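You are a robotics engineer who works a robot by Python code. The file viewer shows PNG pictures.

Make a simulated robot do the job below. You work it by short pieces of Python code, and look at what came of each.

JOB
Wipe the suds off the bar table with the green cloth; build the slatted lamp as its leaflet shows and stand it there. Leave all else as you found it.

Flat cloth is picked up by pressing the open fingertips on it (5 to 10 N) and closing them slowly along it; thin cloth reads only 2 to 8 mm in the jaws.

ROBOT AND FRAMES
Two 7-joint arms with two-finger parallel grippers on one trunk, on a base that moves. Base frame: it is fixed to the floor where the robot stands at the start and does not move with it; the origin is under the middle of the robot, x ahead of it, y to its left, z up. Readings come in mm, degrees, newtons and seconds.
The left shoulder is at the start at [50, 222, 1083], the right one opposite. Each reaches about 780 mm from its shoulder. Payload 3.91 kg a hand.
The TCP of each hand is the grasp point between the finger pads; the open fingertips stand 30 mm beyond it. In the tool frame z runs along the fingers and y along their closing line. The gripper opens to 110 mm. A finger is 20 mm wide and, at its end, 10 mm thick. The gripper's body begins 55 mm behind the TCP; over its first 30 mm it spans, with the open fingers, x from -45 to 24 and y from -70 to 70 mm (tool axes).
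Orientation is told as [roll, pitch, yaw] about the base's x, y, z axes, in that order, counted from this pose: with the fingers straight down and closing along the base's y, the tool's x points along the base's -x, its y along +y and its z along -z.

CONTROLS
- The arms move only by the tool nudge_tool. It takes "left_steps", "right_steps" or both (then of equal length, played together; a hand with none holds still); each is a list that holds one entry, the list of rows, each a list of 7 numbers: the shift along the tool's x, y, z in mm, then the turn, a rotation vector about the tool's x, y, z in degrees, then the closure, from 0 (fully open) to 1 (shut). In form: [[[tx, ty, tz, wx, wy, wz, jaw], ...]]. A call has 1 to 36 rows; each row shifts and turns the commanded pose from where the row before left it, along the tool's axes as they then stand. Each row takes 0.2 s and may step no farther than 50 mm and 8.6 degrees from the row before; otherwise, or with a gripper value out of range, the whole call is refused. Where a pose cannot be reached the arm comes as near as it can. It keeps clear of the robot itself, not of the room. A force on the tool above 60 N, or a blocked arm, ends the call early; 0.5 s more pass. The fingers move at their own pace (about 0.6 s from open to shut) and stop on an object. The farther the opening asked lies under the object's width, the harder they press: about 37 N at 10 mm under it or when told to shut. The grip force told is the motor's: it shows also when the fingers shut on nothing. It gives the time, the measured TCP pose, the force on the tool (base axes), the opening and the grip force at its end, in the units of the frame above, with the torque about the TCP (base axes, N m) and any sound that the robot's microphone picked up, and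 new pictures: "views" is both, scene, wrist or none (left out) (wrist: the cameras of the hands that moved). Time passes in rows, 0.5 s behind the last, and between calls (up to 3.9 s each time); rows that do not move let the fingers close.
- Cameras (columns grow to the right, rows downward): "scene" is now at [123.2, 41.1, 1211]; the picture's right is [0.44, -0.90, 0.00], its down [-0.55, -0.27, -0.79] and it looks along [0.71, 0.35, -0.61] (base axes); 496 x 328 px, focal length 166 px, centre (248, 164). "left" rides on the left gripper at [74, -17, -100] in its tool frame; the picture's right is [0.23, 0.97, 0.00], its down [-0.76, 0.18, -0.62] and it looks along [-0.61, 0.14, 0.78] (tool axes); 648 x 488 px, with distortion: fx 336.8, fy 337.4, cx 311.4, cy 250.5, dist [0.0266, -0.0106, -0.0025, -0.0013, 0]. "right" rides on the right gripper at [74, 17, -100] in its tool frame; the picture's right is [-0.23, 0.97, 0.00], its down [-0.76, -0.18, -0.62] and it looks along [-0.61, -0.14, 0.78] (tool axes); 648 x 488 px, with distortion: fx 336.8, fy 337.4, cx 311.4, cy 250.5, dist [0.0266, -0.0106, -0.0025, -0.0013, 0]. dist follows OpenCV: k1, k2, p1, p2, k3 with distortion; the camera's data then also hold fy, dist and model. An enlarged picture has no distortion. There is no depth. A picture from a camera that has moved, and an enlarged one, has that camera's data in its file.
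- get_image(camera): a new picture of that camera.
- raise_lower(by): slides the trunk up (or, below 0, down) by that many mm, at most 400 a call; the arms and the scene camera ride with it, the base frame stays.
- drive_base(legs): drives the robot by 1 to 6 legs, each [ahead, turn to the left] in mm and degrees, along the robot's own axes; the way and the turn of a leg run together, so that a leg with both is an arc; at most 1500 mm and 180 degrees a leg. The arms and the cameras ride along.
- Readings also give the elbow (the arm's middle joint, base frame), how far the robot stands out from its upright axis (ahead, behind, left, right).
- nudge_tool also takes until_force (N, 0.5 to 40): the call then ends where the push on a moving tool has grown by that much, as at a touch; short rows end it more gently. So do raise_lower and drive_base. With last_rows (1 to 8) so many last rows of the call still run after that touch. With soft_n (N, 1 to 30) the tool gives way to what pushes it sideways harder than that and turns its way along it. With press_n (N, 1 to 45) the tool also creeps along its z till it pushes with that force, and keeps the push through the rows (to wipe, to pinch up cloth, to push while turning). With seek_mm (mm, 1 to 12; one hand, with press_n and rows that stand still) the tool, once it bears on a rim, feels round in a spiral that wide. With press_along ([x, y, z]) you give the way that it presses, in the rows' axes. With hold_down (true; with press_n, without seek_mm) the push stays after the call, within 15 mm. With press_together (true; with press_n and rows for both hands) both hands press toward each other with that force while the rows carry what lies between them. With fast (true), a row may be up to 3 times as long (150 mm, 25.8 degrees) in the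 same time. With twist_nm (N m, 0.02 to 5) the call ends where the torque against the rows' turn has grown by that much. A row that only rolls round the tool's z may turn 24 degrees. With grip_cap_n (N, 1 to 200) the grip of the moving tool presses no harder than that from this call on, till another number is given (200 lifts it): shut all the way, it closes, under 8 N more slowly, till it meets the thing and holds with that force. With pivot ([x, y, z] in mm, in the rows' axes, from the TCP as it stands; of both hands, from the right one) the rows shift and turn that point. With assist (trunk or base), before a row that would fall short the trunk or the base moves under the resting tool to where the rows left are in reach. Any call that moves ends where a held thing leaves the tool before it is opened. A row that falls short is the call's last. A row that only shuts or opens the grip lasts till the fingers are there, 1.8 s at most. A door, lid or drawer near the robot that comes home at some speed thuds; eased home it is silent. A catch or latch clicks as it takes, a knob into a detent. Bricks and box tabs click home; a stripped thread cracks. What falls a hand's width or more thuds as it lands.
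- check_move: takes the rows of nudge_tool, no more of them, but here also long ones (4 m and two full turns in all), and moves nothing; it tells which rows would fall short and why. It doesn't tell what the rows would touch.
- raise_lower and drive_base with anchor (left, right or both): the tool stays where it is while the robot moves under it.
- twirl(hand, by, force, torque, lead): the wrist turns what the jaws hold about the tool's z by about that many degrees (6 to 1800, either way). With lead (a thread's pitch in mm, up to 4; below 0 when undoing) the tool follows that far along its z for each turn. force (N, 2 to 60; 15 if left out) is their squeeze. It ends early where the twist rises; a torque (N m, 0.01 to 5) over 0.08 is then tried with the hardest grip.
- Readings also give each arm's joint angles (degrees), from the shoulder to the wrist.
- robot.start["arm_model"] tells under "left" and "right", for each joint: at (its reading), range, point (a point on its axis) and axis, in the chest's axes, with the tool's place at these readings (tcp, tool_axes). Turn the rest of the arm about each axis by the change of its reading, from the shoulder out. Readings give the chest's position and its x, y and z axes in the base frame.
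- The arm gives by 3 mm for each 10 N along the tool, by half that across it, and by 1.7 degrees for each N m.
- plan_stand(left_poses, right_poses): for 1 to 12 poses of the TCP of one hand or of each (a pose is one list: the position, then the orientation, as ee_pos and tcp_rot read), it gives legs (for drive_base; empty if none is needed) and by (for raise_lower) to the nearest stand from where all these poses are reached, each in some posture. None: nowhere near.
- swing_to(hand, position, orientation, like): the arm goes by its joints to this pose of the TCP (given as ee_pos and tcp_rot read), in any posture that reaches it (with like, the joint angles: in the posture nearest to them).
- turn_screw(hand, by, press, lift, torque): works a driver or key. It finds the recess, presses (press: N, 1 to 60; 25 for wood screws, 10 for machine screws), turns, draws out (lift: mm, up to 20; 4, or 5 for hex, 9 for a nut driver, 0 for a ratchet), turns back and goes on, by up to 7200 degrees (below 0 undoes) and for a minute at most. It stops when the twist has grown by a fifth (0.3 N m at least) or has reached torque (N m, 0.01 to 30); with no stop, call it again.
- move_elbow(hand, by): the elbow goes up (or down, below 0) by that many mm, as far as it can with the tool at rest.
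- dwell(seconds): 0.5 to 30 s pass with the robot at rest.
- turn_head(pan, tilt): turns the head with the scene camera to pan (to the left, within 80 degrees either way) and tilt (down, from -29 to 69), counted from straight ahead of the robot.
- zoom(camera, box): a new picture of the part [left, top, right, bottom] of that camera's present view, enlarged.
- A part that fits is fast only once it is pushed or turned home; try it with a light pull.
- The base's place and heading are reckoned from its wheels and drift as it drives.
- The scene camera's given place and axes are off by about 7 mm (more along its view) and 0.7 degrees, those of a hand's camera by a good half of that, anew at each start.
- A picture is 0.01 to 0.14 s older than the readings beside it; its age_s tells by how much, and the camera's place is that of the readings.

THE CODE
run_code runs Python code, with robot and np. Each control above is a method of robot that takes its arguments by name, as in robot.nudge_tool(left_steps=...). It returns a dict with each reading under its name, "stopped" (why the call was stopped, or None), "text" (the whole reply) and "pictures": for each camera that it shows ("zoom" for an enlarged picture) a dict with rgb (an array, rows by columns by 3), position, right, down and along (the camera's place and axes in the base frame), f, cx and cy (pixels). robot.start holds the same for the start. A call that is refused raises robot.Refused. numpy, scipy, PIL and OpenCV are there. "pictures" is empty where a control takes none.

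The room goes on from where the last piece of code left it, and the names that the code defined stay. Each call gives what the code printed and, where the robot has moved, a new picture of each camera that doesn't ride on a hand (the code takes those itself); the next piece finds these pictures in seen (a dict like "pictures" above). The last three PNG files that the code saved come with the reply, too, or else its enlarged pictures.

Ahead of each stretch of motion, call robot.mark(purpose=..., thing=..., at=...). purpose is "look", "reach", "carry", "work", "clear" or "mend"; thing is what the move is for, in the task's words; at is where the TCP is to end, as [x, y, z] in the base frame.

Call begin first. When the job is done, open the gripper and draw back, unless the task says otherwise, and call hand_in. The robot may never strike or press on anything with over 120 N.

Request:
begin()

```text
The code runs in /workdir/runs/start0.
time: 0.0
left_ee_pos: [386.0, 360.1, 1092.0]
left_tcp_rot: [0.0, 0.0, 0.1]
left_contact_force: [0.8, -0.2, 0.0]
left_moment: [0.0, -0.04, -0.02]
left_grip_width: 110.1
left_grip_force: 0.0
left_joint angles: [-16.2, 124.7, 30.1, 98.4, 124.4, -94.2, 23.9]
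left_elbow: [114.0, 461.9, 1249.6]
right_ee_pos: [402.3, 14.1, 1094.7]
right_tcp_rot: [0.1, 0.0, 0.0]
right_contact_force: [0.1, -0.2, -0.2]
right_moment: [-0.03, 0.01, 0.03]
right_grip_width: 109.7
right_grip_force: 0.0
right_joint angles: [104.8, 7.2, -69.5, 81.4, -77.7, 113.6, -100.5]
right_elbow: [337.7, -239.0, 1165.1]
trunk travel left (down, up): [-325.0, 157.0]
robot x, y, heading: [-0.1, 1.8, 0.0]
stands out: [448.0, 293.0, 533.0, 307.0]
chest position: [-0.3, -0.3, 1082.7]
chest axes: [[1.0, 0.0, 0.0], [0.0, 1.0, 0.0], [0.0, 0.0, 1.0]]
head pan, tilt: [26.3, 37.8]
at 0 s; pictures: scene
```

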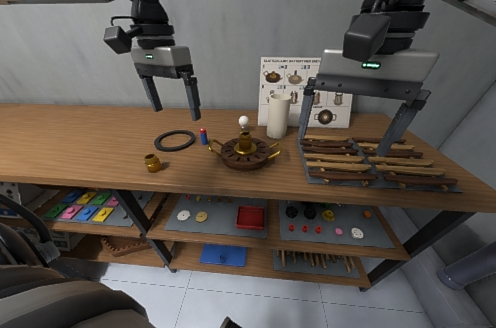

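```python
from PIL import Image
import json
print({k:(v if k not in('pictures','arm_model') else '...') for k,v in robot.start.items()})
print(robot.start['arm_model'])
def save(p,name,scale=1):
    im=Image.fromarray(p['rgb'])
    if scale!=1: im=im.resize((int(im.width*scale),int(im.height*scale)),Image.LANCZOS)
    im.save(name)
r=robot.zoom(camera='scene',box=[250,50,360,135])
p=r['pictures']['zoom']; print(p['rgb'].shape,{k:v for k,v in p.items() if k!='rgb'})
save(p,'a.png')
r=robot.zoom(camera='scene',box=[130,90,300,200])
save(r['pictures']['zoom'],'b.png')
r=robot.zoom(camera='scene',box=[285,110,470,210])
save(r['pictures']['zoom'],'c.png')
```

```text
{'stopped': None, 'text': 'time: 0.0\nleft_ee_pos: [386.0, 360.1, 1092.0]\nleft_tcp_rot: [0.0, 0.0, 0.1]\nleft_contact_force: [0.8, -0.2, 0.0]\nleft_moment: [0.0, -0.04, -0.02]\nleft_grip_width: 110.1\nleft_grip_force: 0.0\nleft_joint angles: [-16.2, 124.7, 30.1, 98.4, 124.4, -94.2, 23.9]\nleft_elbow: [114.0, 461.9, 1249.6]\nright_ee_pos: [402.3, 14.1, 1094.7]\nright_tcp_rot: [0.1, 0.0, 0.0]\nright_contact_force: [0.1, -0.2, -0.2]\nright_moment: [-0.03, 0.01, 0.03]\nright_grip_width: 109.7\nright_grip_force: 0.0\nright_joint angles: [104.8, 7.2, -69.5, 81.4, -77.7, 113.6, -100.5]\nright_elbow: [337.7, -239.0, 1165.1]\ntrunk travel left (down, up): [-325.0, 157.0]\nrobot x, y, heading: [-0.1, 1.8, 0.0]\nstands out: [448.0, 293.0, 533.0, 307.0]\nchest position: [-0.3, -0.3, 1082.7]\nchest axes: [[1.0, 0.0, 0.0], [0.0, 1.0, 0.0], [0.0, 0.0, 1.0]]\nhead pan, tilt: [26.3, 37.8]', 'time': 0.0, 'left_ee_pos': [386.0, 360.1, 1092.0], 'left_tcp_rot': [0.0, 0.0, 0.1], 'left_contact_force': [0.8, -0.2, 0.0], 'left_moment': [0.0, -0.04, -0.02], 'left_grip_width': 110.1, 'left_grip_force': 0.0, 'left_joint angles': [-16.2, 124.7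, 30.1, 98.4, 124.4, -94.2, 23.9], 'left_elbow': [114.0, 461.9, 1249.6], 'right_ee_pos': [402.3, 14.1, 1094.7], 'right_tcp_rot': [0.1, 0.0, 0.0], 'right_contact_force': [0.1, -0.2, -0.2], 'right_moment': [-0.03, 0.01, 0.03], 'right_grip_width': 109.7, 'right_grip_force': 0.0, 'right_joint angles': [104.8, 7.2, -69.5, 81.4, -77.7, 113.6, -100.5], 'right_elbow': [337.7, -239.0, 1165.1], 'trunk travel left (down, up)': [-325.0, 157.0], 'robot x, y, heading': [-0.1, 1.8, 0.0], 'stands out': [448.0, 293.0, 533.0, 307.0], 'chest position': [-0.3, -0.3, 1082.7], 'chest axes': [[1.0, 0.0, 0.0], [0.0, 1.0, 0.0], [0.0, 0.0, 1.0]], 'head pan, tilt': [26.3, 37.8], 'pictures': '...', 'arm_model': '...'}
{'left': {'at': [-16.18, 124.71, 30.09, 98.38, 124.38, -94.18, 23.86], 'range': [[-66.0, 170.0], [-23.0, 147.0], [-147.0, 147.0], [2.0, 144.0], [-164.0, 164.0], [-115.0, 115.0], [-172.0, 172.0]], 'point': [[50.0, 157.8, 0.0], [50.0, 222.2, 0.0], [64.2, 295.6, 48.8], [116.1, 461.2, 165.8], [206.1, 439.5, 183.9], [384.9, 360.8, 198.2], [384.9, 360.8, 143.2]], 'axis': [[0.0, -1.0, 0.0], [0.9604, 0.0, -0.2787], [-0.1587, -0.8221, -0.5468], [0.2833, 0.4926, -0.8228], [-0.9126, 0.4023, -0.0734], [-0.4033, -0.9151, -0.0004], [-0.0006, -0.0002, 1.0]], 'slides': [False, False, False, False, False, False, False], 'tcp': [385.0, 360.8, 8.2], 'tool_axes': [[-1.0, -0.0014, -0.0006], [-0.0014, 1.0, 0.0002], [0.0006, 0.0002, -1.0]]}, 'right': {'at': [104.76, 7.21, -69.53, 81.43, -77.7, 113.62, -100.51], 'range': [[-66.0, 170.0], [-23.0, 147.0], [-147.0, 147.0], [2.0, 144.0], [-164.0, 164.0], [-115.0, 115.0], [-172.0, 172.0]], 'point': [[50.0, -157.8, 0.0], [50.0, -222.2, 0.0], [135.7, -233.4, 22.6], [336.0, -241.0, 82.6], [370.3, -163.3, 123.5], [403.1, 13.1, 202.2], [403.1, 13.1, 147.2]], 'axis': [[0.0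, -1.0, 0.0], [0.2548, 0.0, -0.967], [0.9593, -0.1254, 0.2528], [-0.2812, -0.347, 0.8947], [0.1672, 0.9003, 0.4018], [-0.9832, 0.1827, -0.0001], [0.0003, 0.0011, -1.0]], 'slides': [False, False, False, False, False, False, False], 'tcp': [403.1, 13.3, 12.2], 'tool_axes': [[-1.0, 0.0002, -0.0003], [0.0002, 1.0, 0.0011], [0.0003, 0.0011, -1.0]]}}
(328, 496, 3) {'position': array([ 123.2,   41.1, 1211. ]), 'right': array([ 0.4426, -0.8967,  0.    ]), 'down': array([-0.5502, -0.2716, -0.7896]), 'along': array([ 0.7081,  0.3495, -0.6136]), 'f': 641.4, 'cx': 28.0, 'cy': 439.9, 'age_s': 0.107}
at 0 s; pictures: a.png, b.png, c.png
```

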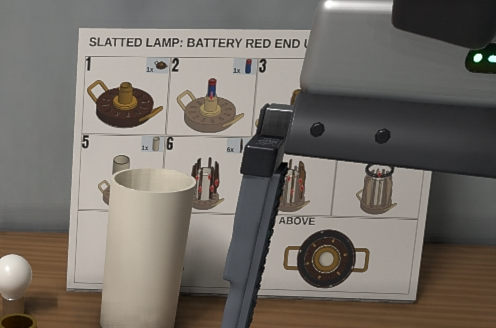

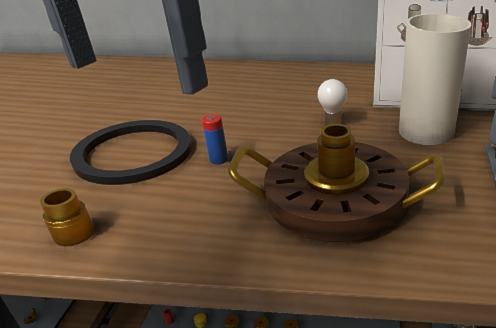

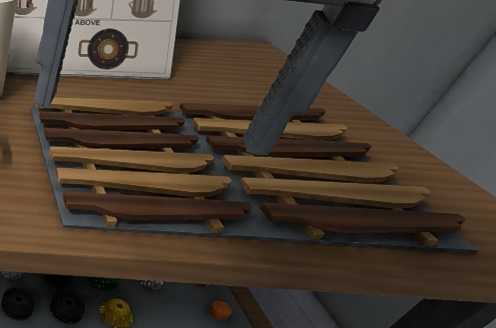

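```python
for c in ['left','right']:
    r=robot.get_image(camera=c); p=r['pictures'][c]; save(p,c+'.png',1.5)
    print({k:v for k,v in p.items() if k!='rgb'})
save(robot.get_image(camera='scene')['pictures']['scene'],'s.png',2)
```

```text
{'position': array([ 309.3,  342.7, 1190. ]), 'right': array([-2.280e-01,  9.736e-01,  7.000e-04]), 'down': array([0.7616, 0.1779, 0.6231]), 'along': array([ 0.6066,  0.1426, -0.7821]), 'f': 336.8, 'cx': 311.4, 'cy': 250.5, 'fy': 337.4, 'dist': array([ 0.0266, -0.0106, -0.0025, -0.0013,  0.    ]), 'model': 'radial', 'age_s': 0.117}
{'position': array([ 329. ,   31.9, 1194.9]), 'right': array([0.2272, 0.9738, 0.0019]), 'down': array([ 0.761 , -0.1788,  0.6236]), 'along': array([ 0.6077, -0.1403, -0.7817]), 'f': 336.8, 'cx': 311.4, 'cy': 250.5, 'fy': 337.4, 'dist': array([ 0.0266, -0.0106, -0.0025, -0.0013,  0.    ]), 'model': 'radial', 'age_s': 0.1}
at 0 s; pictures: left.png, right.png, s.png
```

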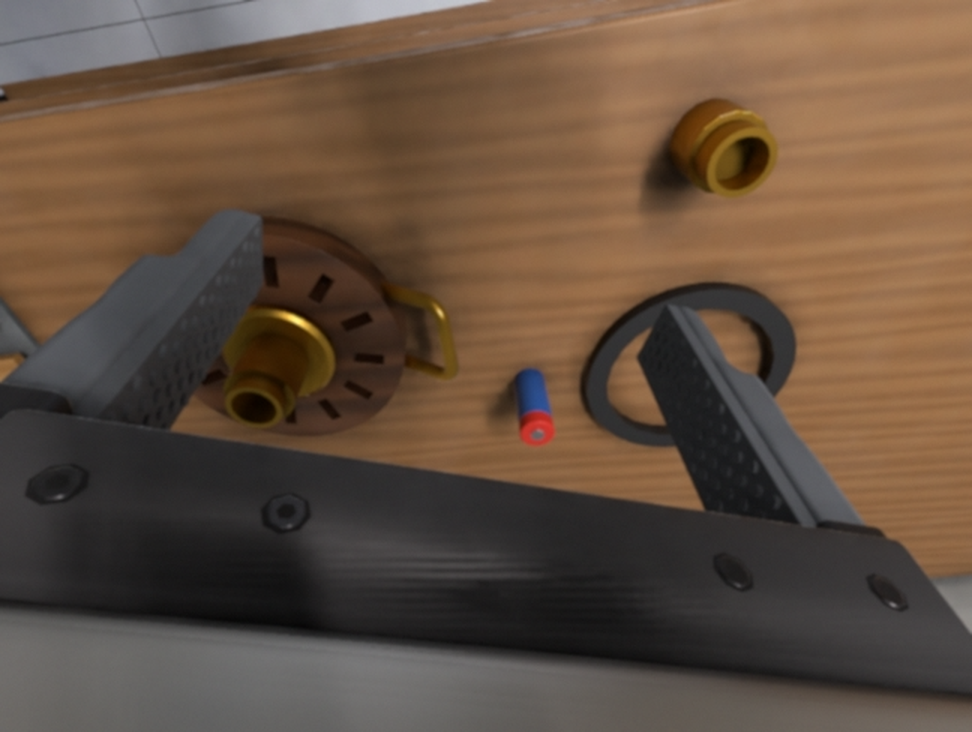

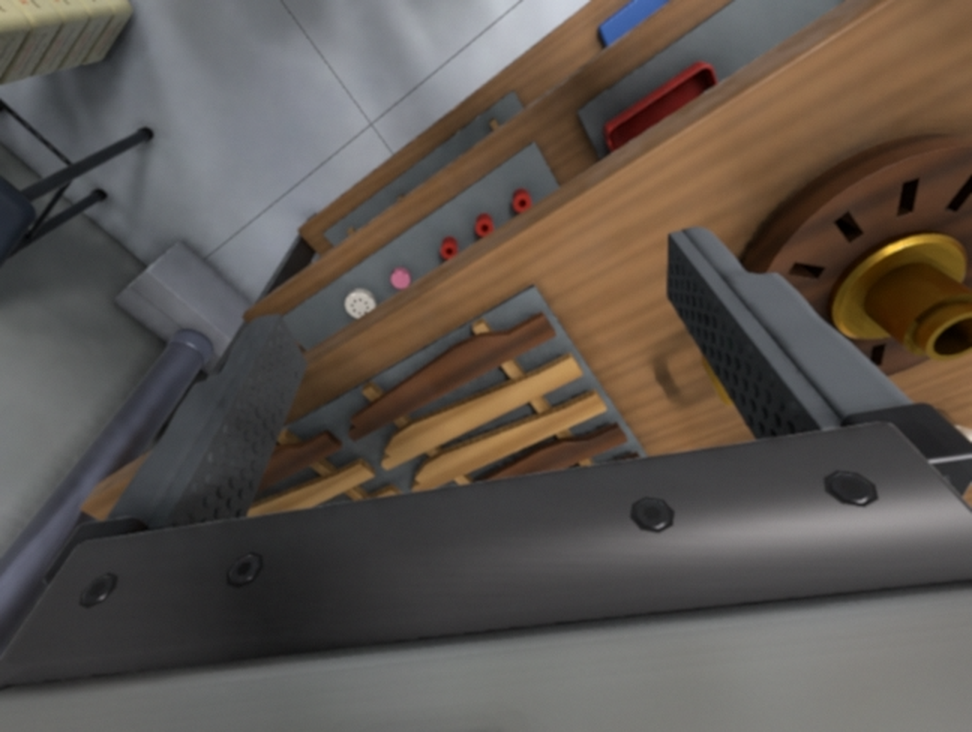

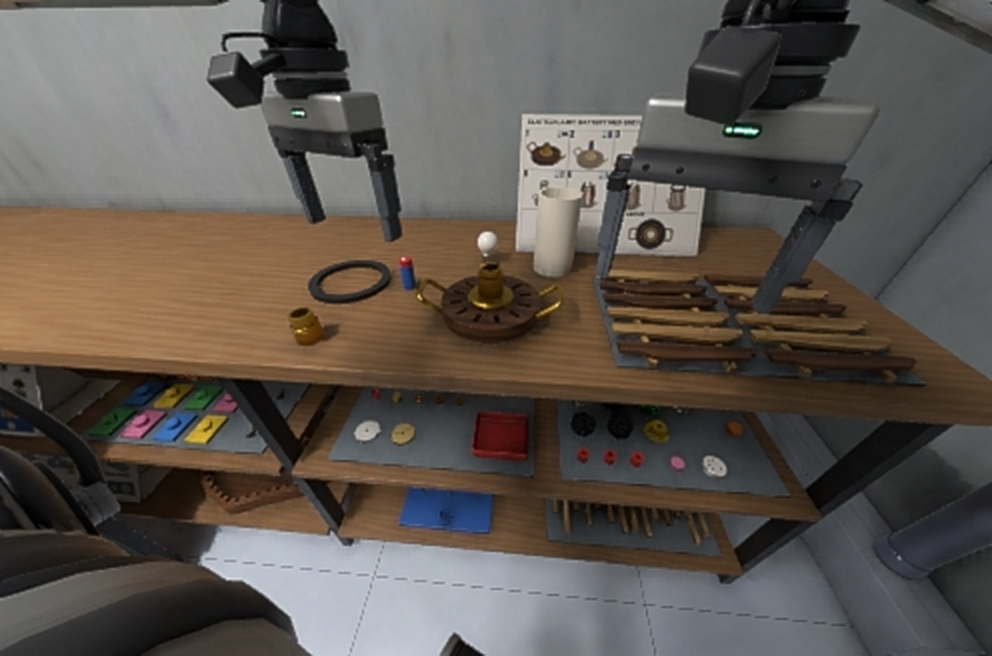

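```python
S0=robot.get_image(camera='scene')['pictures']['scene']
L0=robot.get_image(camera='left')['pictures']['left']
R0=robot.get_image(camera='right')['pictures']['right']
def Z(cam,box):
    return robot.zoom(camera=cam,box=box)['pictures']['zoom']
Z0={}
for n,b in dict(leaf=[250,50,360,135],parts=[130,90,300,200],slats=[285,110,470,210],base=[200,105,290,175],lft=[135,115,220,180],sl1=[290,125,390,195],sl2=[370,130,470,200]).items():
    Z0[n]=Z('scene',b)
robot.mark(purpose='look',thing='bar table and green cloth',at=[386,360,1092])
r=robot.turn_head(pan=-75,tilt=20); H1=r['pictures']['scene']; save(H1,'a.png',2)
```

```text
at 2 s; pictures: scene, a.png
```

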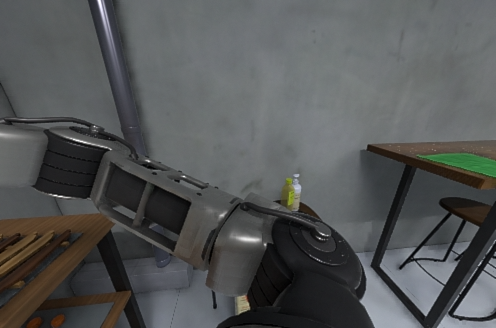

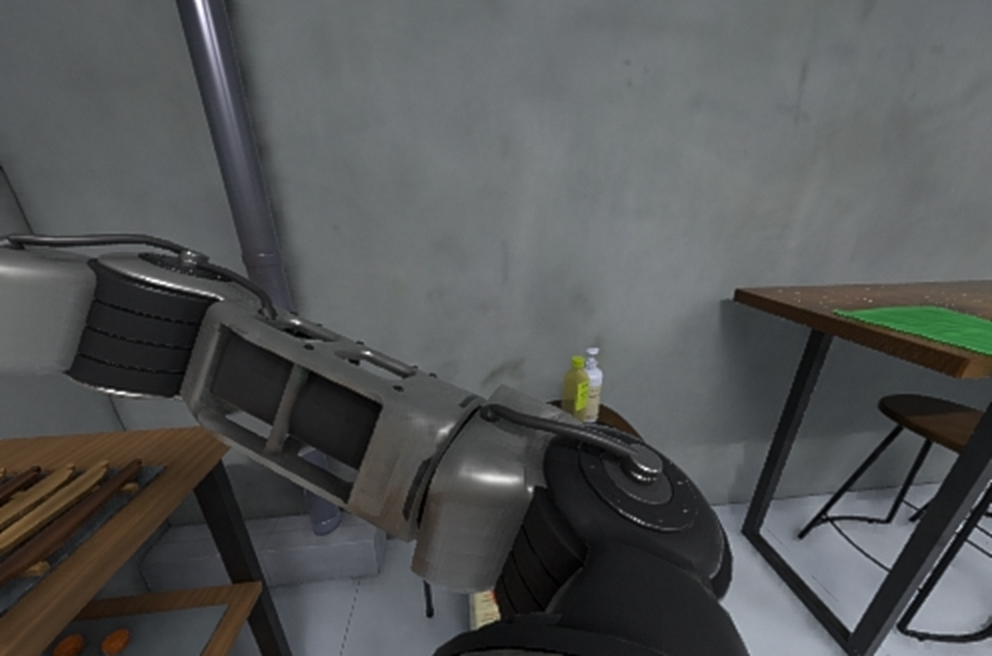

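```python
print({k:v for k,v in H1.items() if k!='rgb'})
def ray(p,u,v):
    x=(u-p['cx'])/p['f']; y=(v-p['cy'])/p.get('fy',p['f'])
    if 'dist' in p and p.get('dist') is not None:
        import cv2
        K=np.array([[p['f'],0,p['cx']],[0,p['fy'],p['cy']],[0,0,1]])
        q=cv2.undistortPoints(np.array([[[u,v]]],float),K,np.array(p['dist']))[0,0]; x,y=q
    d=np.array(p['along'])+x*np.array(p['right'])+y*np.array(p['down'])
    return np.array(p['position'],float),d/np.linalg.norm(d)
def onz(p,u,v,z):
    o,d=ray(p,u,v); return o+d*(z-o[2])/d[2]
def proj(p,X):
    X=np.array(X,float)-np.array(p['position']); 
    x=X@np.array(p['right']); y=X@np.array(p['down']); z=X@np.array(p['along'])
    x=x/z;y=y/z
    if p.get('dist') is not None:
        k1,k2,p1,p2,k3=p['dist']; r2=x*x+y*y; s=1+k1*r2+k2*r2*r2+k3*r2**3
        x,y=x*s+2*p1*x*y+p2*(r2+2*x*x), y*s+p1*(r2+2*y*y)+2*p2*x*y
    return np.stack([p['cx']+p['f']*x,p['cy']+p.get('fy',p['f'])*y],-1)
def tri(*obs):
    A=np.zeros((3,3));b=np.zeros(3);rs=[]
    for p,u,v in obs:
        o,d=ray(p,u,v);M=np.eye(3)-np.outer(d,d);A+=M;b+=M@o;rs.append((o,M))
    X=np.linalg.solve(A,b)
    return X,[round(float(np.linalg.norm(M@(X-o))),1) for o,M in rs]
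np.set_printoptions(precision=2,suppress=True,linewidth=160)
z1=Z('scene',[350,120,496,216]); save(z1,'a.png',2)
print('leg feet',onz(H1,375,266,0),onz(H1,429,325,0))
print('stool',onz(H1,401,269,0), onz(H1,214,309,0),'wall',onz(H1,420,249,0))
```

```text
{'position': array([  66. ,  -97.4, 1241.5]), 'right': array([-0.966 , -0.2584,  0.    ]), 'down': array([-0.0881,  0.3295, -0.94  ]), 'along': array([ 0.2429, -0.9081, -0.3411]), 'f': 166.2, 'cx': 248.0, 'cy': 164.0, 'age_s': 0.122}
leg feet [ -676.91 -1319.07     0.  ] [-821.18 -960.63    0.  ]
stool [ -866.21 -1342.68     0.  ] [ 454.8  -704.43    0.  ] wall [-1145.32 -1618.6      0.  ]
at 2 s; pictures: a.png
```

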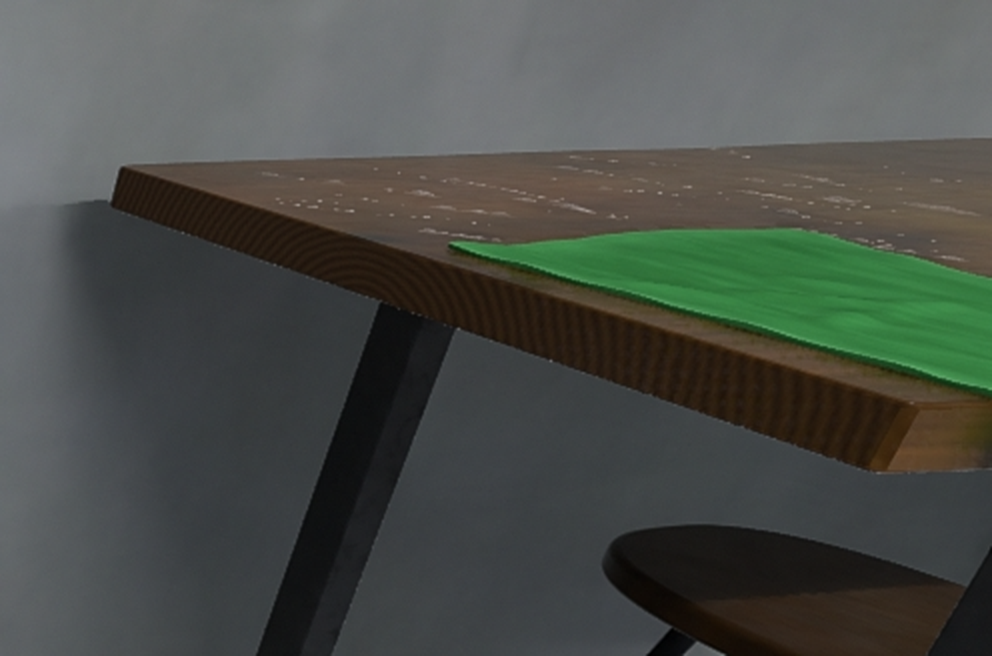

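```python
P=Z0['parts']
print('battery top',tri((P,212,119),(L0,537/1.5,433/1.5)))
print('socket top',tri((P,59,196),(L0,742/1.5,160/1.5)))
print('post top',tri((P,336,130),(L0,255/1.5,405/1.5),(R0,958/1.5,335/1.5)))
for z in (1000,1050,1100): print(z,onz(z1,122/2,167/2,z),onz(z1,917/2,404/2,z))
robot.mark(purpose='look',thing='free floor behind the robot',at=[386,360,1092])
r=robot.turn_head(pan=80,tilt=25); H2=r['pictures']['scene']; save(H2,'a.png',2)
```

```text
battery top (array([560.63, 452.09, 925.65]), [4.7, 4.7])
socket top (array([355.57, 489.59, 924.27]), [6.0, 6.0])
post top (array([546.16, 261.95, 959.52]), [4.1, 4.8, 0.9])
1000 [ -400.47 -1289.04  1000.  ] [-580.02 -802.31 1000.  ]
1050 [ -303.89 -1042.32  1050.  ] [-446.27 -656.37 1050.  ]
1100 [-207.31 -795.61 1100.  ] [-312.52 -510.42 1100.  ]
at 5 s; pictures: scene, a.png
```

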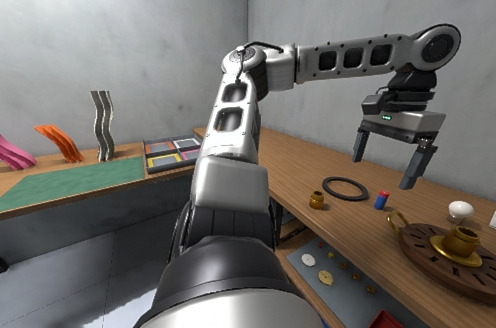

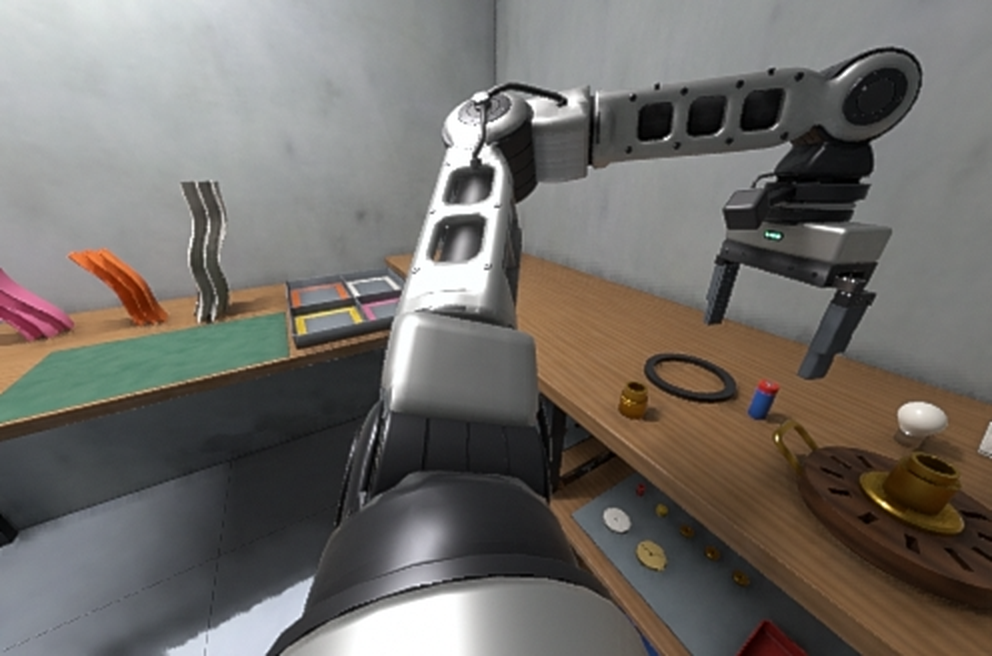

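```python
a=onz(S0,0,184,880); b=onz(S0,495,211,880); print(a,b, np.degrees(np.arctan2(*(a-b)[[1,0]])))
ang=np.arctan2((a-b)[1],(a-b)[0])-np.pi/2
U=np.array([np.cos(ang),np.sin(ang),0]);V=np.array([-np.sin(ang),np.cos(ang),0])
def uv(X): return np.array([X@U,X@V,X[2]])
print(np.degrees(ang),uv(a),uv(b))
for n,(x,y) in dict(A=(122,167),B=(917,404),c1=(450,244),c2=(800,229),s1=(280,200),s2=(745,155),s3=(930,245),s4=(990,140),s5=(940,180)).items(): print(n,uv(onz(z1,x/2,y/2,1000)))
print('stool',uv(onz(H1,214,309,0)),uv(onz(H1,292,211,600)))
print('bench shelf',uv(onz(S0,175,271,0)),uv(onz(S0,362,290,0)))
print('left bench',uv(onz(H2,0,217,880)),uv(onz(H2,190,173,880)))
```

```text
[114.54 814.09 880.  ] [ 601.88 -378.12  880.  ] 112.23338682488725
22.233386824887248 [414.06 710.23 880.  ] [ 414.06 -577.75  880.  ]
A [ -858.44 -1041.67  1000.  ]
B [-840.47 -523.19 1000.  ]
c1 [-900.28 -790.47 1000.  ]
c2 [-1205.67  -790.69  1000.  ]
s1 [-893.3  -916.85 1000.  ]
s2 [-1500.4  -1011.15  1000.  ]
s3 [-1243.17  -744.31  1000.  ]
s4 [-1843.63 -1038.43  1000.  ]
s5 [-1539.5   -904.23  1000.  ]
stool [ 154.45 -824.15    0.  ] [-365.97 -964.27  600.  ]
bench shelf [521.11 494.3    0.  ] [ 501.19 -669.3     0.  ]
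left bench [-331.94  788.65  880.  ] [222.39 769.4  880.  ]
at 5 s; pictures: none, as the robot has not moved
```

```python
def show(r,keys=None):
    t=r['text'].split('\n')
    print('\n'.join(l for l in t if not any(l.startswith(k) for k in ('chest axes','stands out','left_elbow','right_elbow'))))
    print('stopped:',r['stopped'])
robot.mark(purpose='reach',thing='green cloth on the bar table',at=[-720,-1000,1150])
r=robot.raise_lower(by=140)
robot.turn_head(pan=10,tilt=30)
r=robot.drive_base(legs=[[-170,-25],[0,-115]]); show(r)
H3=r['pictures']['scene']; save(H3,'a.png',2)
```

```text
time: 15.5
left_ee_pos: [-218.9, -488.2, 1231.2]
left_tcp_rot: [0.1, 0.0, -139.5]
left_contact_force: [-0.1, -0.3, 0.4]
left_moment: [-0.02, -0.01, 0.02]
left_grip_width: 110.1
left_grip_force: 0.1
left_joint angles: [-16.2, 124.8, 30.2, 98.2, 124.4, -94.3, 23.9]
right_ee_pos: [-458.7, -236.6, 1233.9]
right_tcp_rot: [0.1, -0.1, -139.6]
right_contact_force: [-0.9, 0.4, 0.1]
right_moment: [-0.02, -0.04, 0.03]
right_grip_width: 109.7
right_grip_force: 0.0
right_joint angles: [105.1, 7.3, -69.7, 81.3, -77.4, 113.5, -100.7]
trunk travel left (down, up): [-464.0, 19.0]
robot x, y, heading: [-161.1, 34.6, -139.8]
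chest position: [-158.6, 37.2, 1222.5]
head pan, tilt: [10.1, 30.1]
stopped: None
at 15 s; pictures: scene, a.png
```

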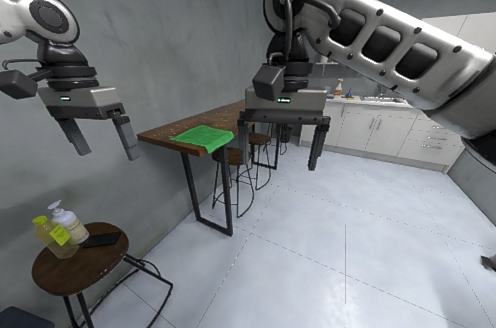

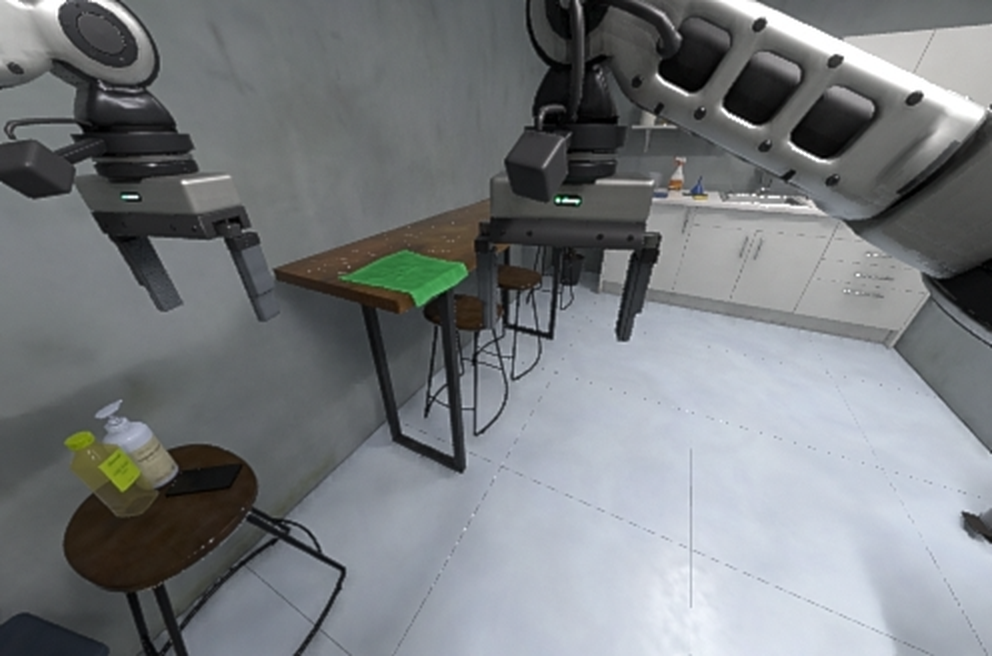

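```python
z2=Z('scene',[130,95,260,181]); save(z2,'a.png',2)
z3=Z('scene',[190,140,310,245]); save(z3,'b.png',2)
for n,(x,y) in dict(A=(137.5,135),B=(200,153)).items(): print(n,uv(onz(H3,x,y,1000)))
for n,(x,y) in dict(l1=(197,220),l2=(231,236),s1=(238,217),s2=(257,190),l3=(277,169)).items(): print(n,uv(onz(H3,x,y,0)))
```

```text
A [ -801.64 -1038.35  1000.  ]
B [-793.14 -519.77 1000.  ]
l1 [-1063.25  -996.07     0.  ]
l2 [-1071.18  -582.11     0.  ]
s1 [-1298.11  -643.21     0.  ]
s2 [-1797.12  -659.99     0.  ]
l3 [-2407.63  -607.68     0.  ]
at 15 s; pictures: a.png, b.png
```

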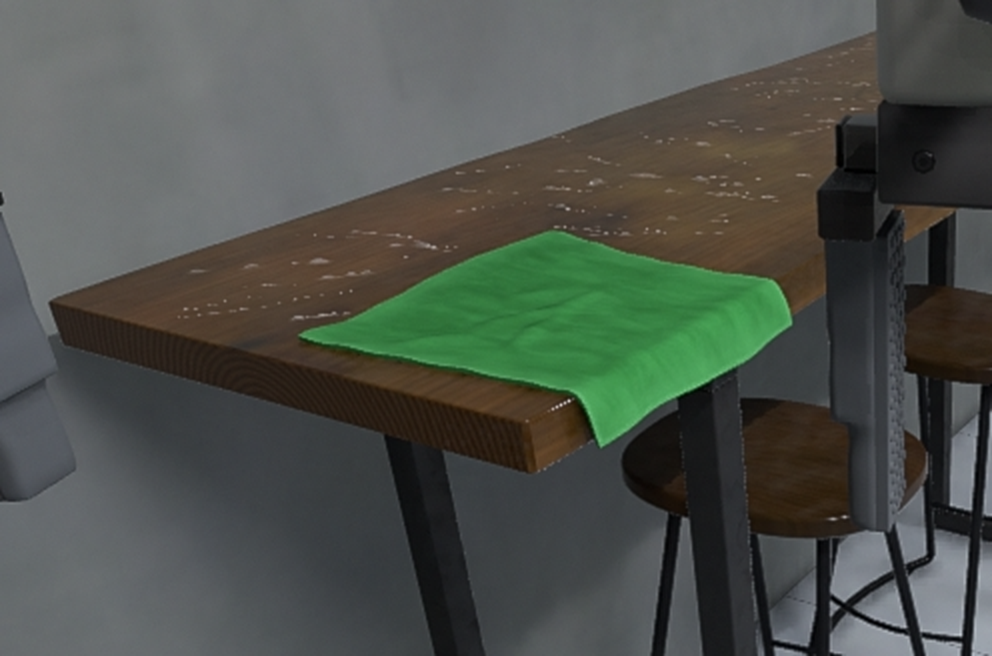

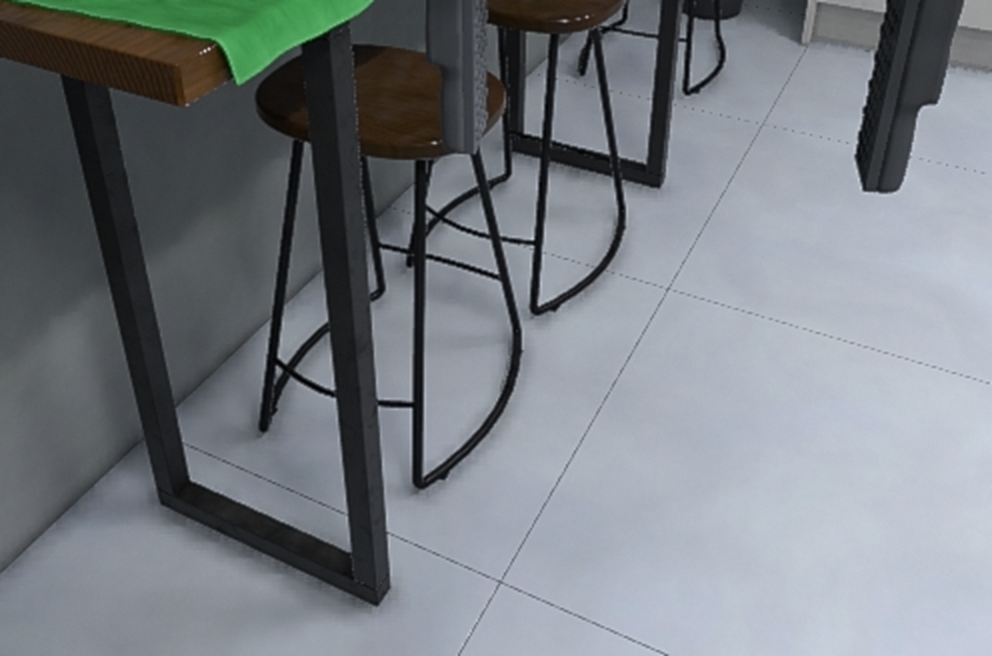

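```python
from scipy.optimize import least_squares
from scipy.spatial.transform import Rotation as Rot
ST={}
def upd(r):
    ST.update({k:v for k,v in r.items() if k not in('pictures','text')}); return r
upd(r)
def simlegs(p,legs):
    x,y,h=p; out=[]
    for d,t in legs:
        for i in range(20):
            hh=np.radians(h+t/40); x+=d/20*np.cos(hh); y+=d/20*np.sin(hh); h+=t/20; out.append((x,y,h))
    return np.array(out)
def W(u,v,z=0): return u*U+v*V+np.array([0,0,z])
A0=np.degrees(ang)
tg=W(-870,-195); cur=ST['robot x, y, heading']
f=lambda q:np.r_[simlegs(cur,[[q[0],q[1]],[q[0],q[2]]])[-1]-[tg[0],tg[1],A0-180]]
q=least_squares(f,[400,10,-30]).x; legs=[[q[0],q[1]],[q[0],q[2]]]; print(legs)
print([uv(np.array([a,b,0]))[:2].round() for a,b,c in simlegs(cur,legs)[::5]])
r=upd(robot.drive_base(legs=legs)); show(r)
r=upd(robot.turn_head(pan=55,tilt=42)); H4=r['pictures']['scene']; save(H4,'a.png',2)
save(robot.get_image(camera='left')['pictures']['left'],'b.png',1.5)
```

```text
[[np.float64(398.945628930464), np.float64(15.845740258648167)], [np.float64(398.945628930464), np.float64(-33.81235343374498)]]
[array([-155.,   87.]), array([-248.,   51.]), array([-339.,   10.]), array([-426.,  -38.]), array([-511.,  -92.]), array([-599., -138.]), array([-693., -171.]), array([-790., -190.])]
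time: 20.3
left_ee_pos: [-931.2, -969.3, 1231.0]
left_tcp_rot: [0.0, 0.0, -157.6]
left_contact_force: [-0.7, 0.1, -0.1]
left_moment: [-0.01, 0.0, 0.0]
left_grip_width: 110.1
left_grip_force: 0.1
left_joint angles: [-16.1, 124.8, 30.3, 98.3, 124.5, -94.4, 23.9]
right_ee_pos: [-1082.5, -656.0, 1235.2]
right_tcp_rot: [0.1, 0.0, -157.6]
right_contact_force: [1.0, 0.3, 0.6]
right_moment: [0.02, 0.0, 0.0]
right_grip_width: 109.7
right_grip_force: 0.0
right_joint angles: [105.1, 7.3, -69.7, 81.2, -77.4, 113.5, -100.7]
trunk travel left (down, up): [-464.0, 19.0]
robot x, y, heading: [-713.6, -489.8, -157.4]
chest position: [-714.2, -489.4, 1221.9]
head pan, tilt: [10.1, 30.1]
stopped: None
at 22 s; pictures: scene, a.png, b.png
```

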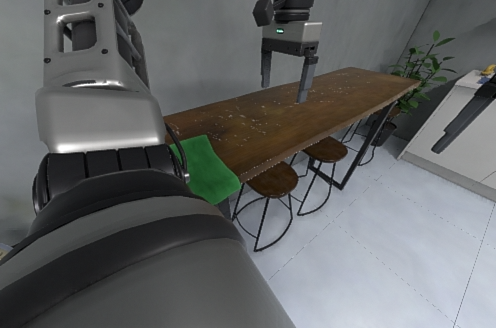

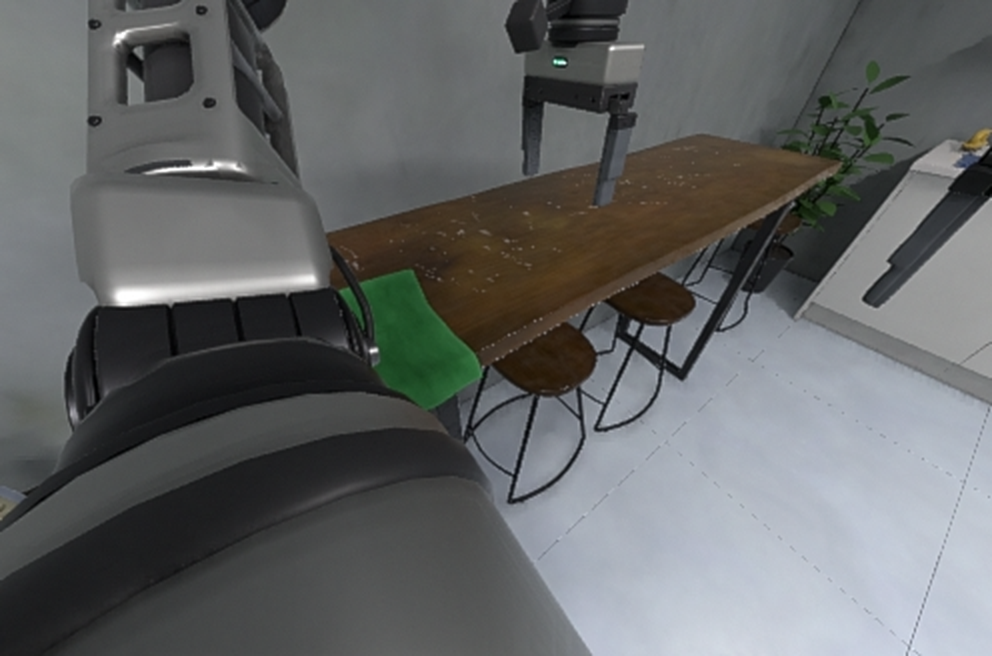

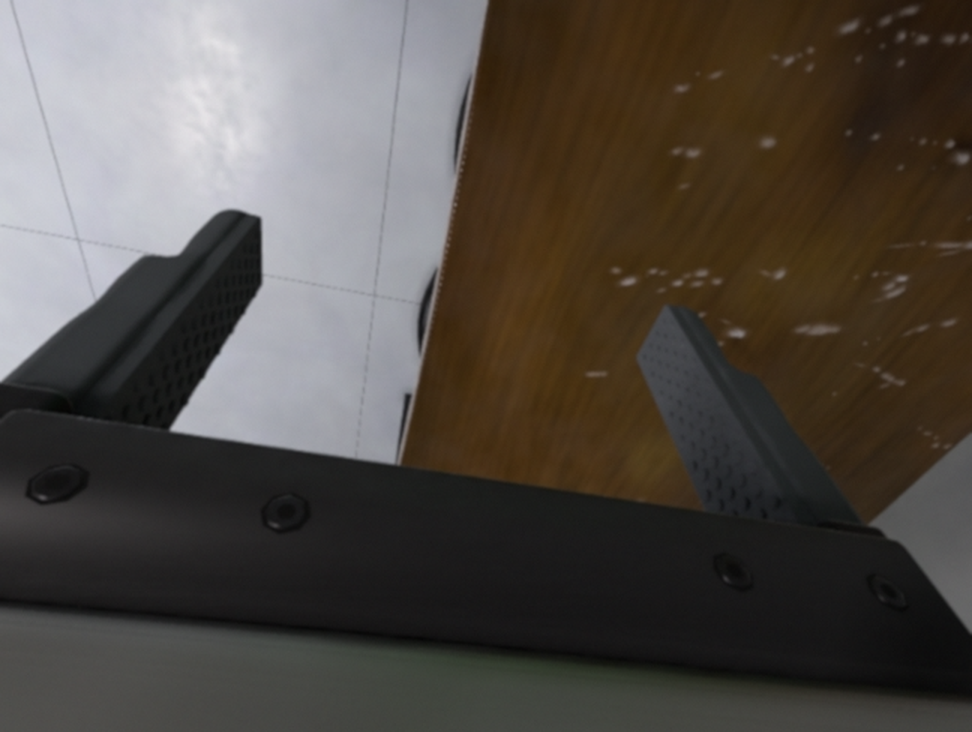

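```python
import cv2
from PIL import ImageDraw
def ortho(pics,u0,u1,v0,v1,z,res=1.5):
    # columns: from u0 to u1 ; rows from v0 to v1
    us=np.linspace(u0,u1,int(abs(u1-u0)/res)); vs=np.linspace(v0,v1,int(abs(v1-v0)/res))
    uu,vv=np.meshgrid(us,vs); X=uu[...,None]*U+vv[...,None]*V+np.array([0,0,z])
    out=np.zeros(uu.shape+(3,),np.uint8)
    for p in pics:
        q=proj(p,X).astype(np.float32); h,w=p['rgb'].shape[:2]
        dep=(X-p['position'])@p['along']
        m=(q[...,0]>0)&(q[...,0]<w-1)&(q[...,1]>0)&(q[...,1]<h-1)&(dep>0)
        im=cv2.remap(p['rgb'],q[...,0],q[...,1],cv2.INTER_LINEAR); out[m]=im[m]
    return out,us,vs
def grid(out,us,vs,name,step=100,gain=1.0,pts=None):
    im=Image.fromarray(np.clip(out*float(gain),0,255).astype(np.uint8)); d=ImageDraw.Draw(im)
    fu=lambda u:(u-us[0])/(us[-1]-us[0])*(len(us)-1); fv=lambda v:(v-vs[0])/(vs[-1]-vs[0])*(len(vs)-1)
    U_=np.arange(np.ceil(min(us)/step)*step,max(us),step); V_=np.arange(np.ceil(min(vs)/step)*step,max(vs),step)
    for u in U_:
        d.text((fu(u)+2,2),str(int(u)),fill=(255,255,0))
        for v in V_: d.line([fu(u)-3,fv(v),fu(u)+3,fv(v)],fill=(0,255,255)); d.line([fu(u),fv(v)-3,fu(u),fv(v)+3],fill=(0,255,255))
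    for v in V_: d.text((2,fv(v)+2),str(int(v)),fill=(255,255,0))
    if pts is not None:
        for u,v in pts: d.ellipse([fu(u)-3,fv(v)-3,fu(u)+3,fv(v)+3],outline=(255,0,0))
    im.save(name)
def tiles(cam,u0,u1,v0,v1,z,zf=5):
    p=robot.get_image(camera=cam)['pictures'][cam]; h,w=p['rgb'].shape[:2]
    uu,vv=np.meshgrid(np.linspace(u0,u1,120),np.linspace(v0,v1,50)); X=uu[...,None]*U+vv[...,None]*V+np.array([0,0,z])
    q=proj(p,X).reshape(-1,2); dep=((X-p['position'])@p['along']).ravel()
    q=q[(dep>0)&(q[:,0]>0)&(q[:,0]<w)&(q[:,1]>0)&(q[:,1]<h)]
    bw,bh=w/zf,h/zf; out=[]
    cells=set((int(a//(bw*.94)),int(b//(bh*.94))) for a,b in q)
    for i,j in sorted(cells):
        l=min(i*bw*.94,w-bw); t=min(j*bh*.94,h-bh)
        out.append(Z(cam,[int(l),int(t),int(l+bw),int(t+bh)]))
    return [p]+out
import time; t=time.time()
T1=tiles('scene',-750,-2800,-1080,-480,1000,6); print(len(T1),time.time()-t)
o,us,vs=ortho(T1,-750,-1850,-1100,-450,1000,1.0); grid(o,us,vs,'a.png',gain=1.4)
o,us,vs=ortho(T1,-1750,-2850,-1100,-450,1000,1.0); grid(o,us,vs,'b.png',gain=1.4)
o,us,vs=ortho([z2],-750,-1850,-1100,-450,1000,1.0); grid(o,us,vs,'c.png',gain=1.4)
```

```text
17 8.570330619812012
at 22 s; pictures: a.png, b.png, c.png
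```

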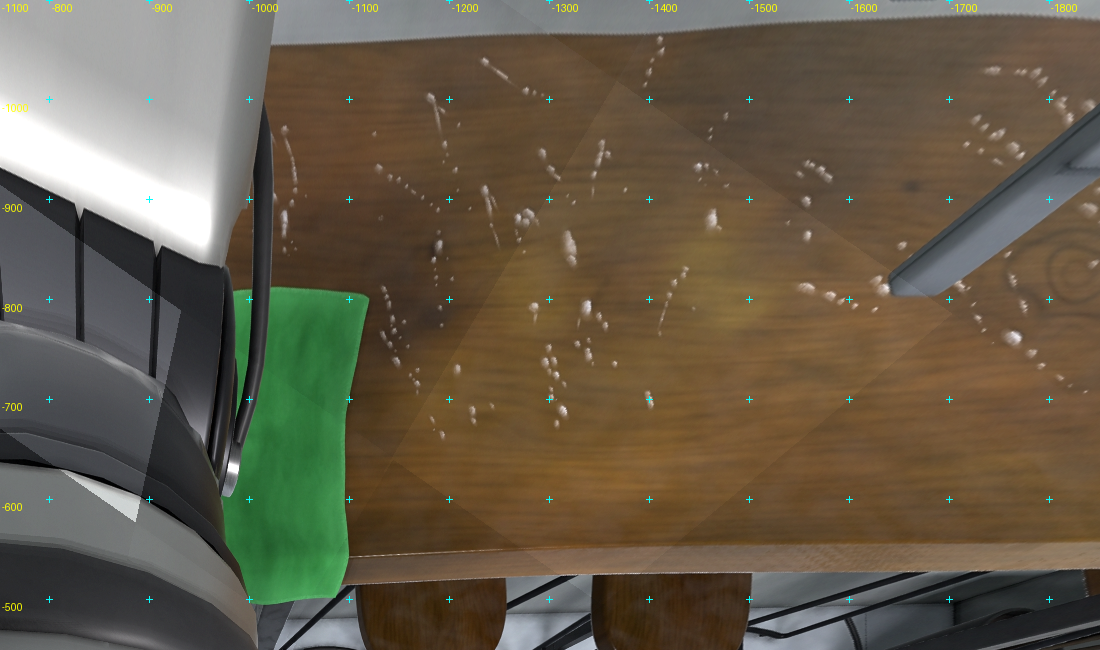

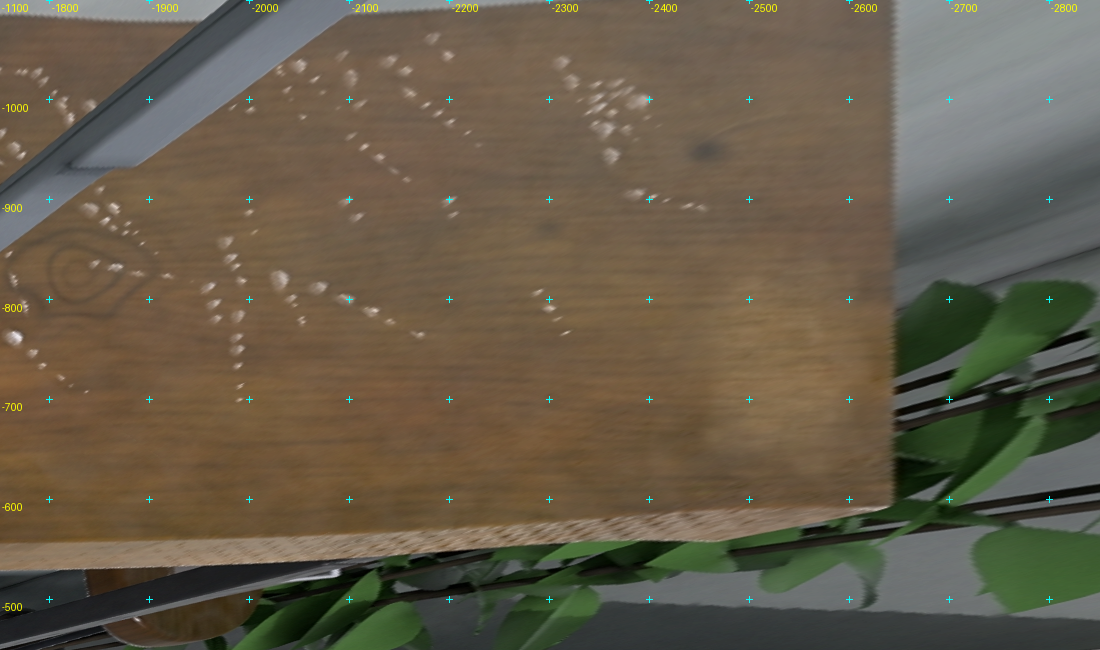

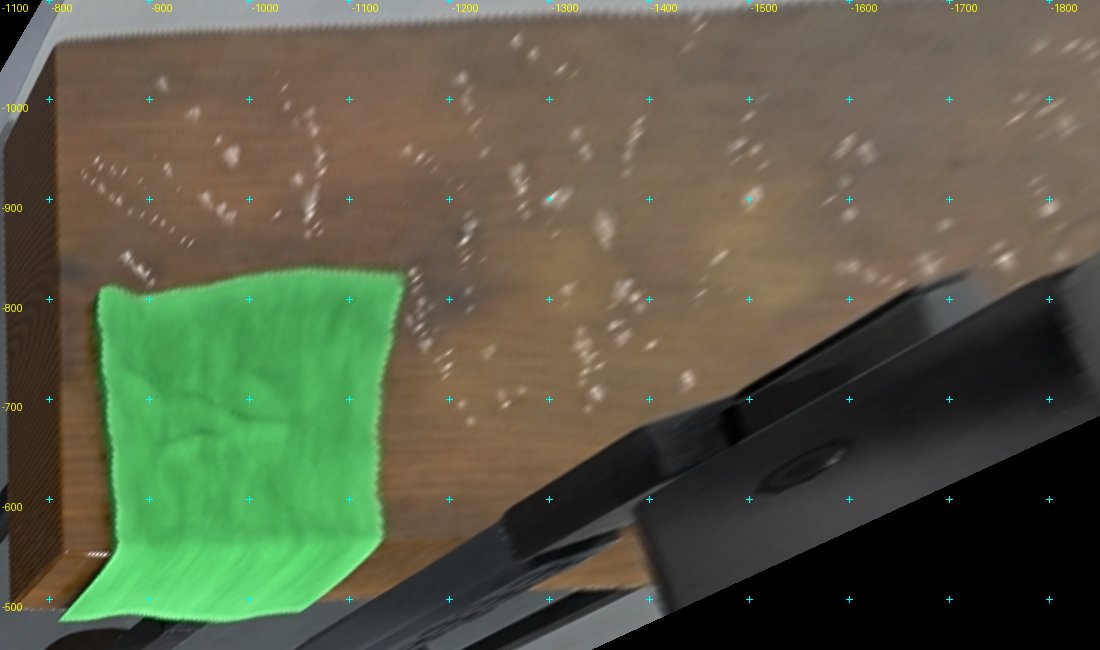

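```python
from scipy.spatial.transform import Slerp
RD=np.diag([-1.,1,-1])
def rpy2R(r): return Rot.from_euler('xyz',r,degrees=True).as_matrix()@RD
def R2rpy(R): return Rot.from_matrix(R@RD).as_euler('xyz',degrees=True)
def pose(h): return np.array(ST[h+'_ee_pos'],float),rpy2R(ST[h+'_tcp_rot'])
JAW={'left':0.,'right':0.}
def rot(axis,deg): a=np.array(axis,float); return Rot.from_rotvec(a/np.linalg.norm(a)*np.radians(deg)).as_matrix()
def jaw_mm(w): return float(np.clip(1-w/110,0,1))
def dense(start,wps,blend=25):
    # start=(p,R,j); wps list of (p,R,j) (None keeps); gives finely sampled, corner-rounded path
    P=[np.array(start[0],float)];Rs=[start[1]];J=[start[2]]
    for w in wps:
        w=list(w)+[None]*(3-len(w))
        P.append(P[-1] if w[0] is None else np.array(w[0],float));Rs.append(Rs[-1] if w[1] is None else w[1]);J.append(J[-1] if w[2] is None else w[2])
    return P,Rs,J
def mkrows(h,wps,v=42,w=7.5,start=None,ease=True,n=None,jstep=0.34):
    p0,R0_=pose(h) if start is None else start
    P,Rs,J=dense((p0,R0_,JAW[h]),wps)
    cost=[max(np.linalg.norm(P[i+1]-P[i])/v,np.degrees(Rot.from_matrix(Rs[i].T@Rs[i+1]).magnitude())/w,abs(J[i+1]-J[i])/jstep,1e-3) for i in range(len(P)-1)]
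    T=np.r_[0,np.cumsum(cost)]
    if n is None: n=int(np.ceil(T[-1]))+(1 if ease and T[-1]>1.5 else 0)
    wt=np.ones(n)
    if ease and n>2: wt[0]=wt[-1]=0.5
    s=np.cumsum(wt)/wt.sum()*T[-1]; s[-1]=T[-1]
    sl=Slerp(T,Rot.from_matrix(np.array(Rs))); P=np.array(P)
    rows=[];pp,RR=p0,R0_
    for t in s:
        p=np.array([np.interp(t,T,P[:,k]) for k in range(3)]);R=sl(min(t,T[-1])).as_matrix()
        rows.append([*map(float,RR.T@(p-pp)),*map(float,np.degrees(Rot.from_matrix(RR.T@R).as_rotvec())),float(np.clip(np.interp(t,T,J),0,1))]);pp,RR=p,R
    return rows
def brief(r,h=None):
    for k in ([h] if h else ['left','right']):
        p=np.array(r[k+'_ee_pos']); print(k,'uv',uv(p).round(1),'rot',r[k+'_tcp_rot'],'F',r[k+'_contact_force'],'M',r[k+'_moment'],'w',r[k+'_grip_width'],'gf',r[k+'_grip_force'],'q',r[k+'_joint angles'])
    known=('time','left_','right_','trunk travel','robot x','stands out','chest','head pan')
    ex=[l for l in r['text'].split('\n') if not l.startswith(known)]
    print('  t',r['time'],'stopped',r['stopped'],ex)
def run(h,rows,quiet=False,**kw):
    for i in range(0,len(rows),36):
        rr=rows[i:i+36]
        r=upd(robot.nudge_tool(**{h+'_steps':[rr]},**kw)); JAW[h]=rr[-1][6]
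        if r['stopped']: break
    if not quiet or r['stopped']: brief(r,h)
    return r
def go(h,wps,v=42,w=7.5,ease=True,n=None,start=None,hold=0,quiet=False,**kw):
    rows=mkrows(h,wps,v,w,start,ease,n)
    rows+= [[0,0,0,0,0,0,rows[-1][6]]]*hold
    return run(h,rows,quiet,**kw)
def chk(h,wps,**kw):
    rows=mkrows(h,wps,**kw)
    if len(rows)>36: rows=mkrows(h,wps,n=36,ease=False)
    r=robot.check_move(**{h+'_steps':[rows]}); print(len(rows),'rows:',r['text'][:900]); return r
def Rdown(yaw_room): return rpy2R([0,0,A0+yaw_room])
def mark(p,t,at): robot.mark(purpose=p,thing=t,at=[float(x) for x in at])
p,R=pose('left'); pc=robot.get_image(camera='left')['pictures']['left']
print(p+R@[74,-17,-100],pc['position'])
print(uv(np.array(ST['robot x, y, heading'][:2]+[0])))
Rw=Rdown(-90)
chk('left',[(W(-965,-675,1075),Rw,0),(W(-965,-675,1030),Rw,0)])
for tilt in (0,15,25,35):
    chk('left',[(W(-965,-675,1075),Rw,0),(W(-965,-1030,1030),rot(U,-tilt)@Rw,0)])
print((rot(U,-20)@Rw)[:,2]@V)
```

```text
[-869.36 -925.58 1331.1 ] [-873.6 -926.4 1331.5]
[-846.32 -183.41    0.  ]
15 rows: every row is in reach
22 rows: left hand would fall short: row 21, 22 (row 21: the arm is stretched; short by 20.0 mm and 0.0 degrees; no clear posture reaches the last pose from here; it does with the tool turned by [-28.0, -11.0, 0.0] degrees about the base axes; with assist the robot looks for a place from which the rows are in reach)
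22 rows: every row is in reach
22 rows: every row is in reach
22 rows: every row is in reach
-0.3420201433256687
at 22 s; pictures: scene
```

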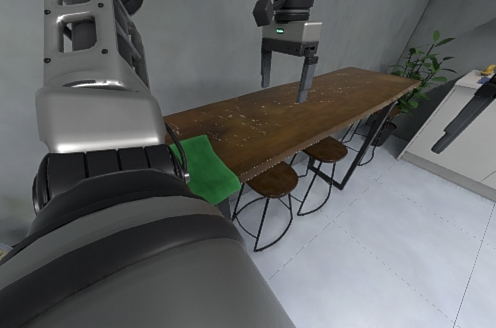

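```python
mark('reach','green cloth',W(-965,-685,1030))
r=go('left',[(W(-965,-685,1130),Rw,0),(W(-965,-685,1070),Rw,0)],views='wrist')
Lc=r['pictures']['left']; save(Lc,'a.png',1.5)
o,us,vs=ortho([Lc],-750,-1300,-1100,-450,1000,1.0); grid(o,us,vs,'b.png',gain=1.2)
```

```text
left uv [-964.5 -685.3 1070.1] rot [-0.3, -0.1, -67.9] F [0.1, -0.6, -0.2] M [0.02, -0.02, -0.03] w 110.1 gf 0.0 q [73.8, 140.6, -76.8, 128.6, 101.4, -84.2, 78.5]
  t 25.2 stopped None ["left joints allow a turn about the tool's z of: [250.0, -100.0]"]
at 25 s; pictures: scene, a.png, b.png
```

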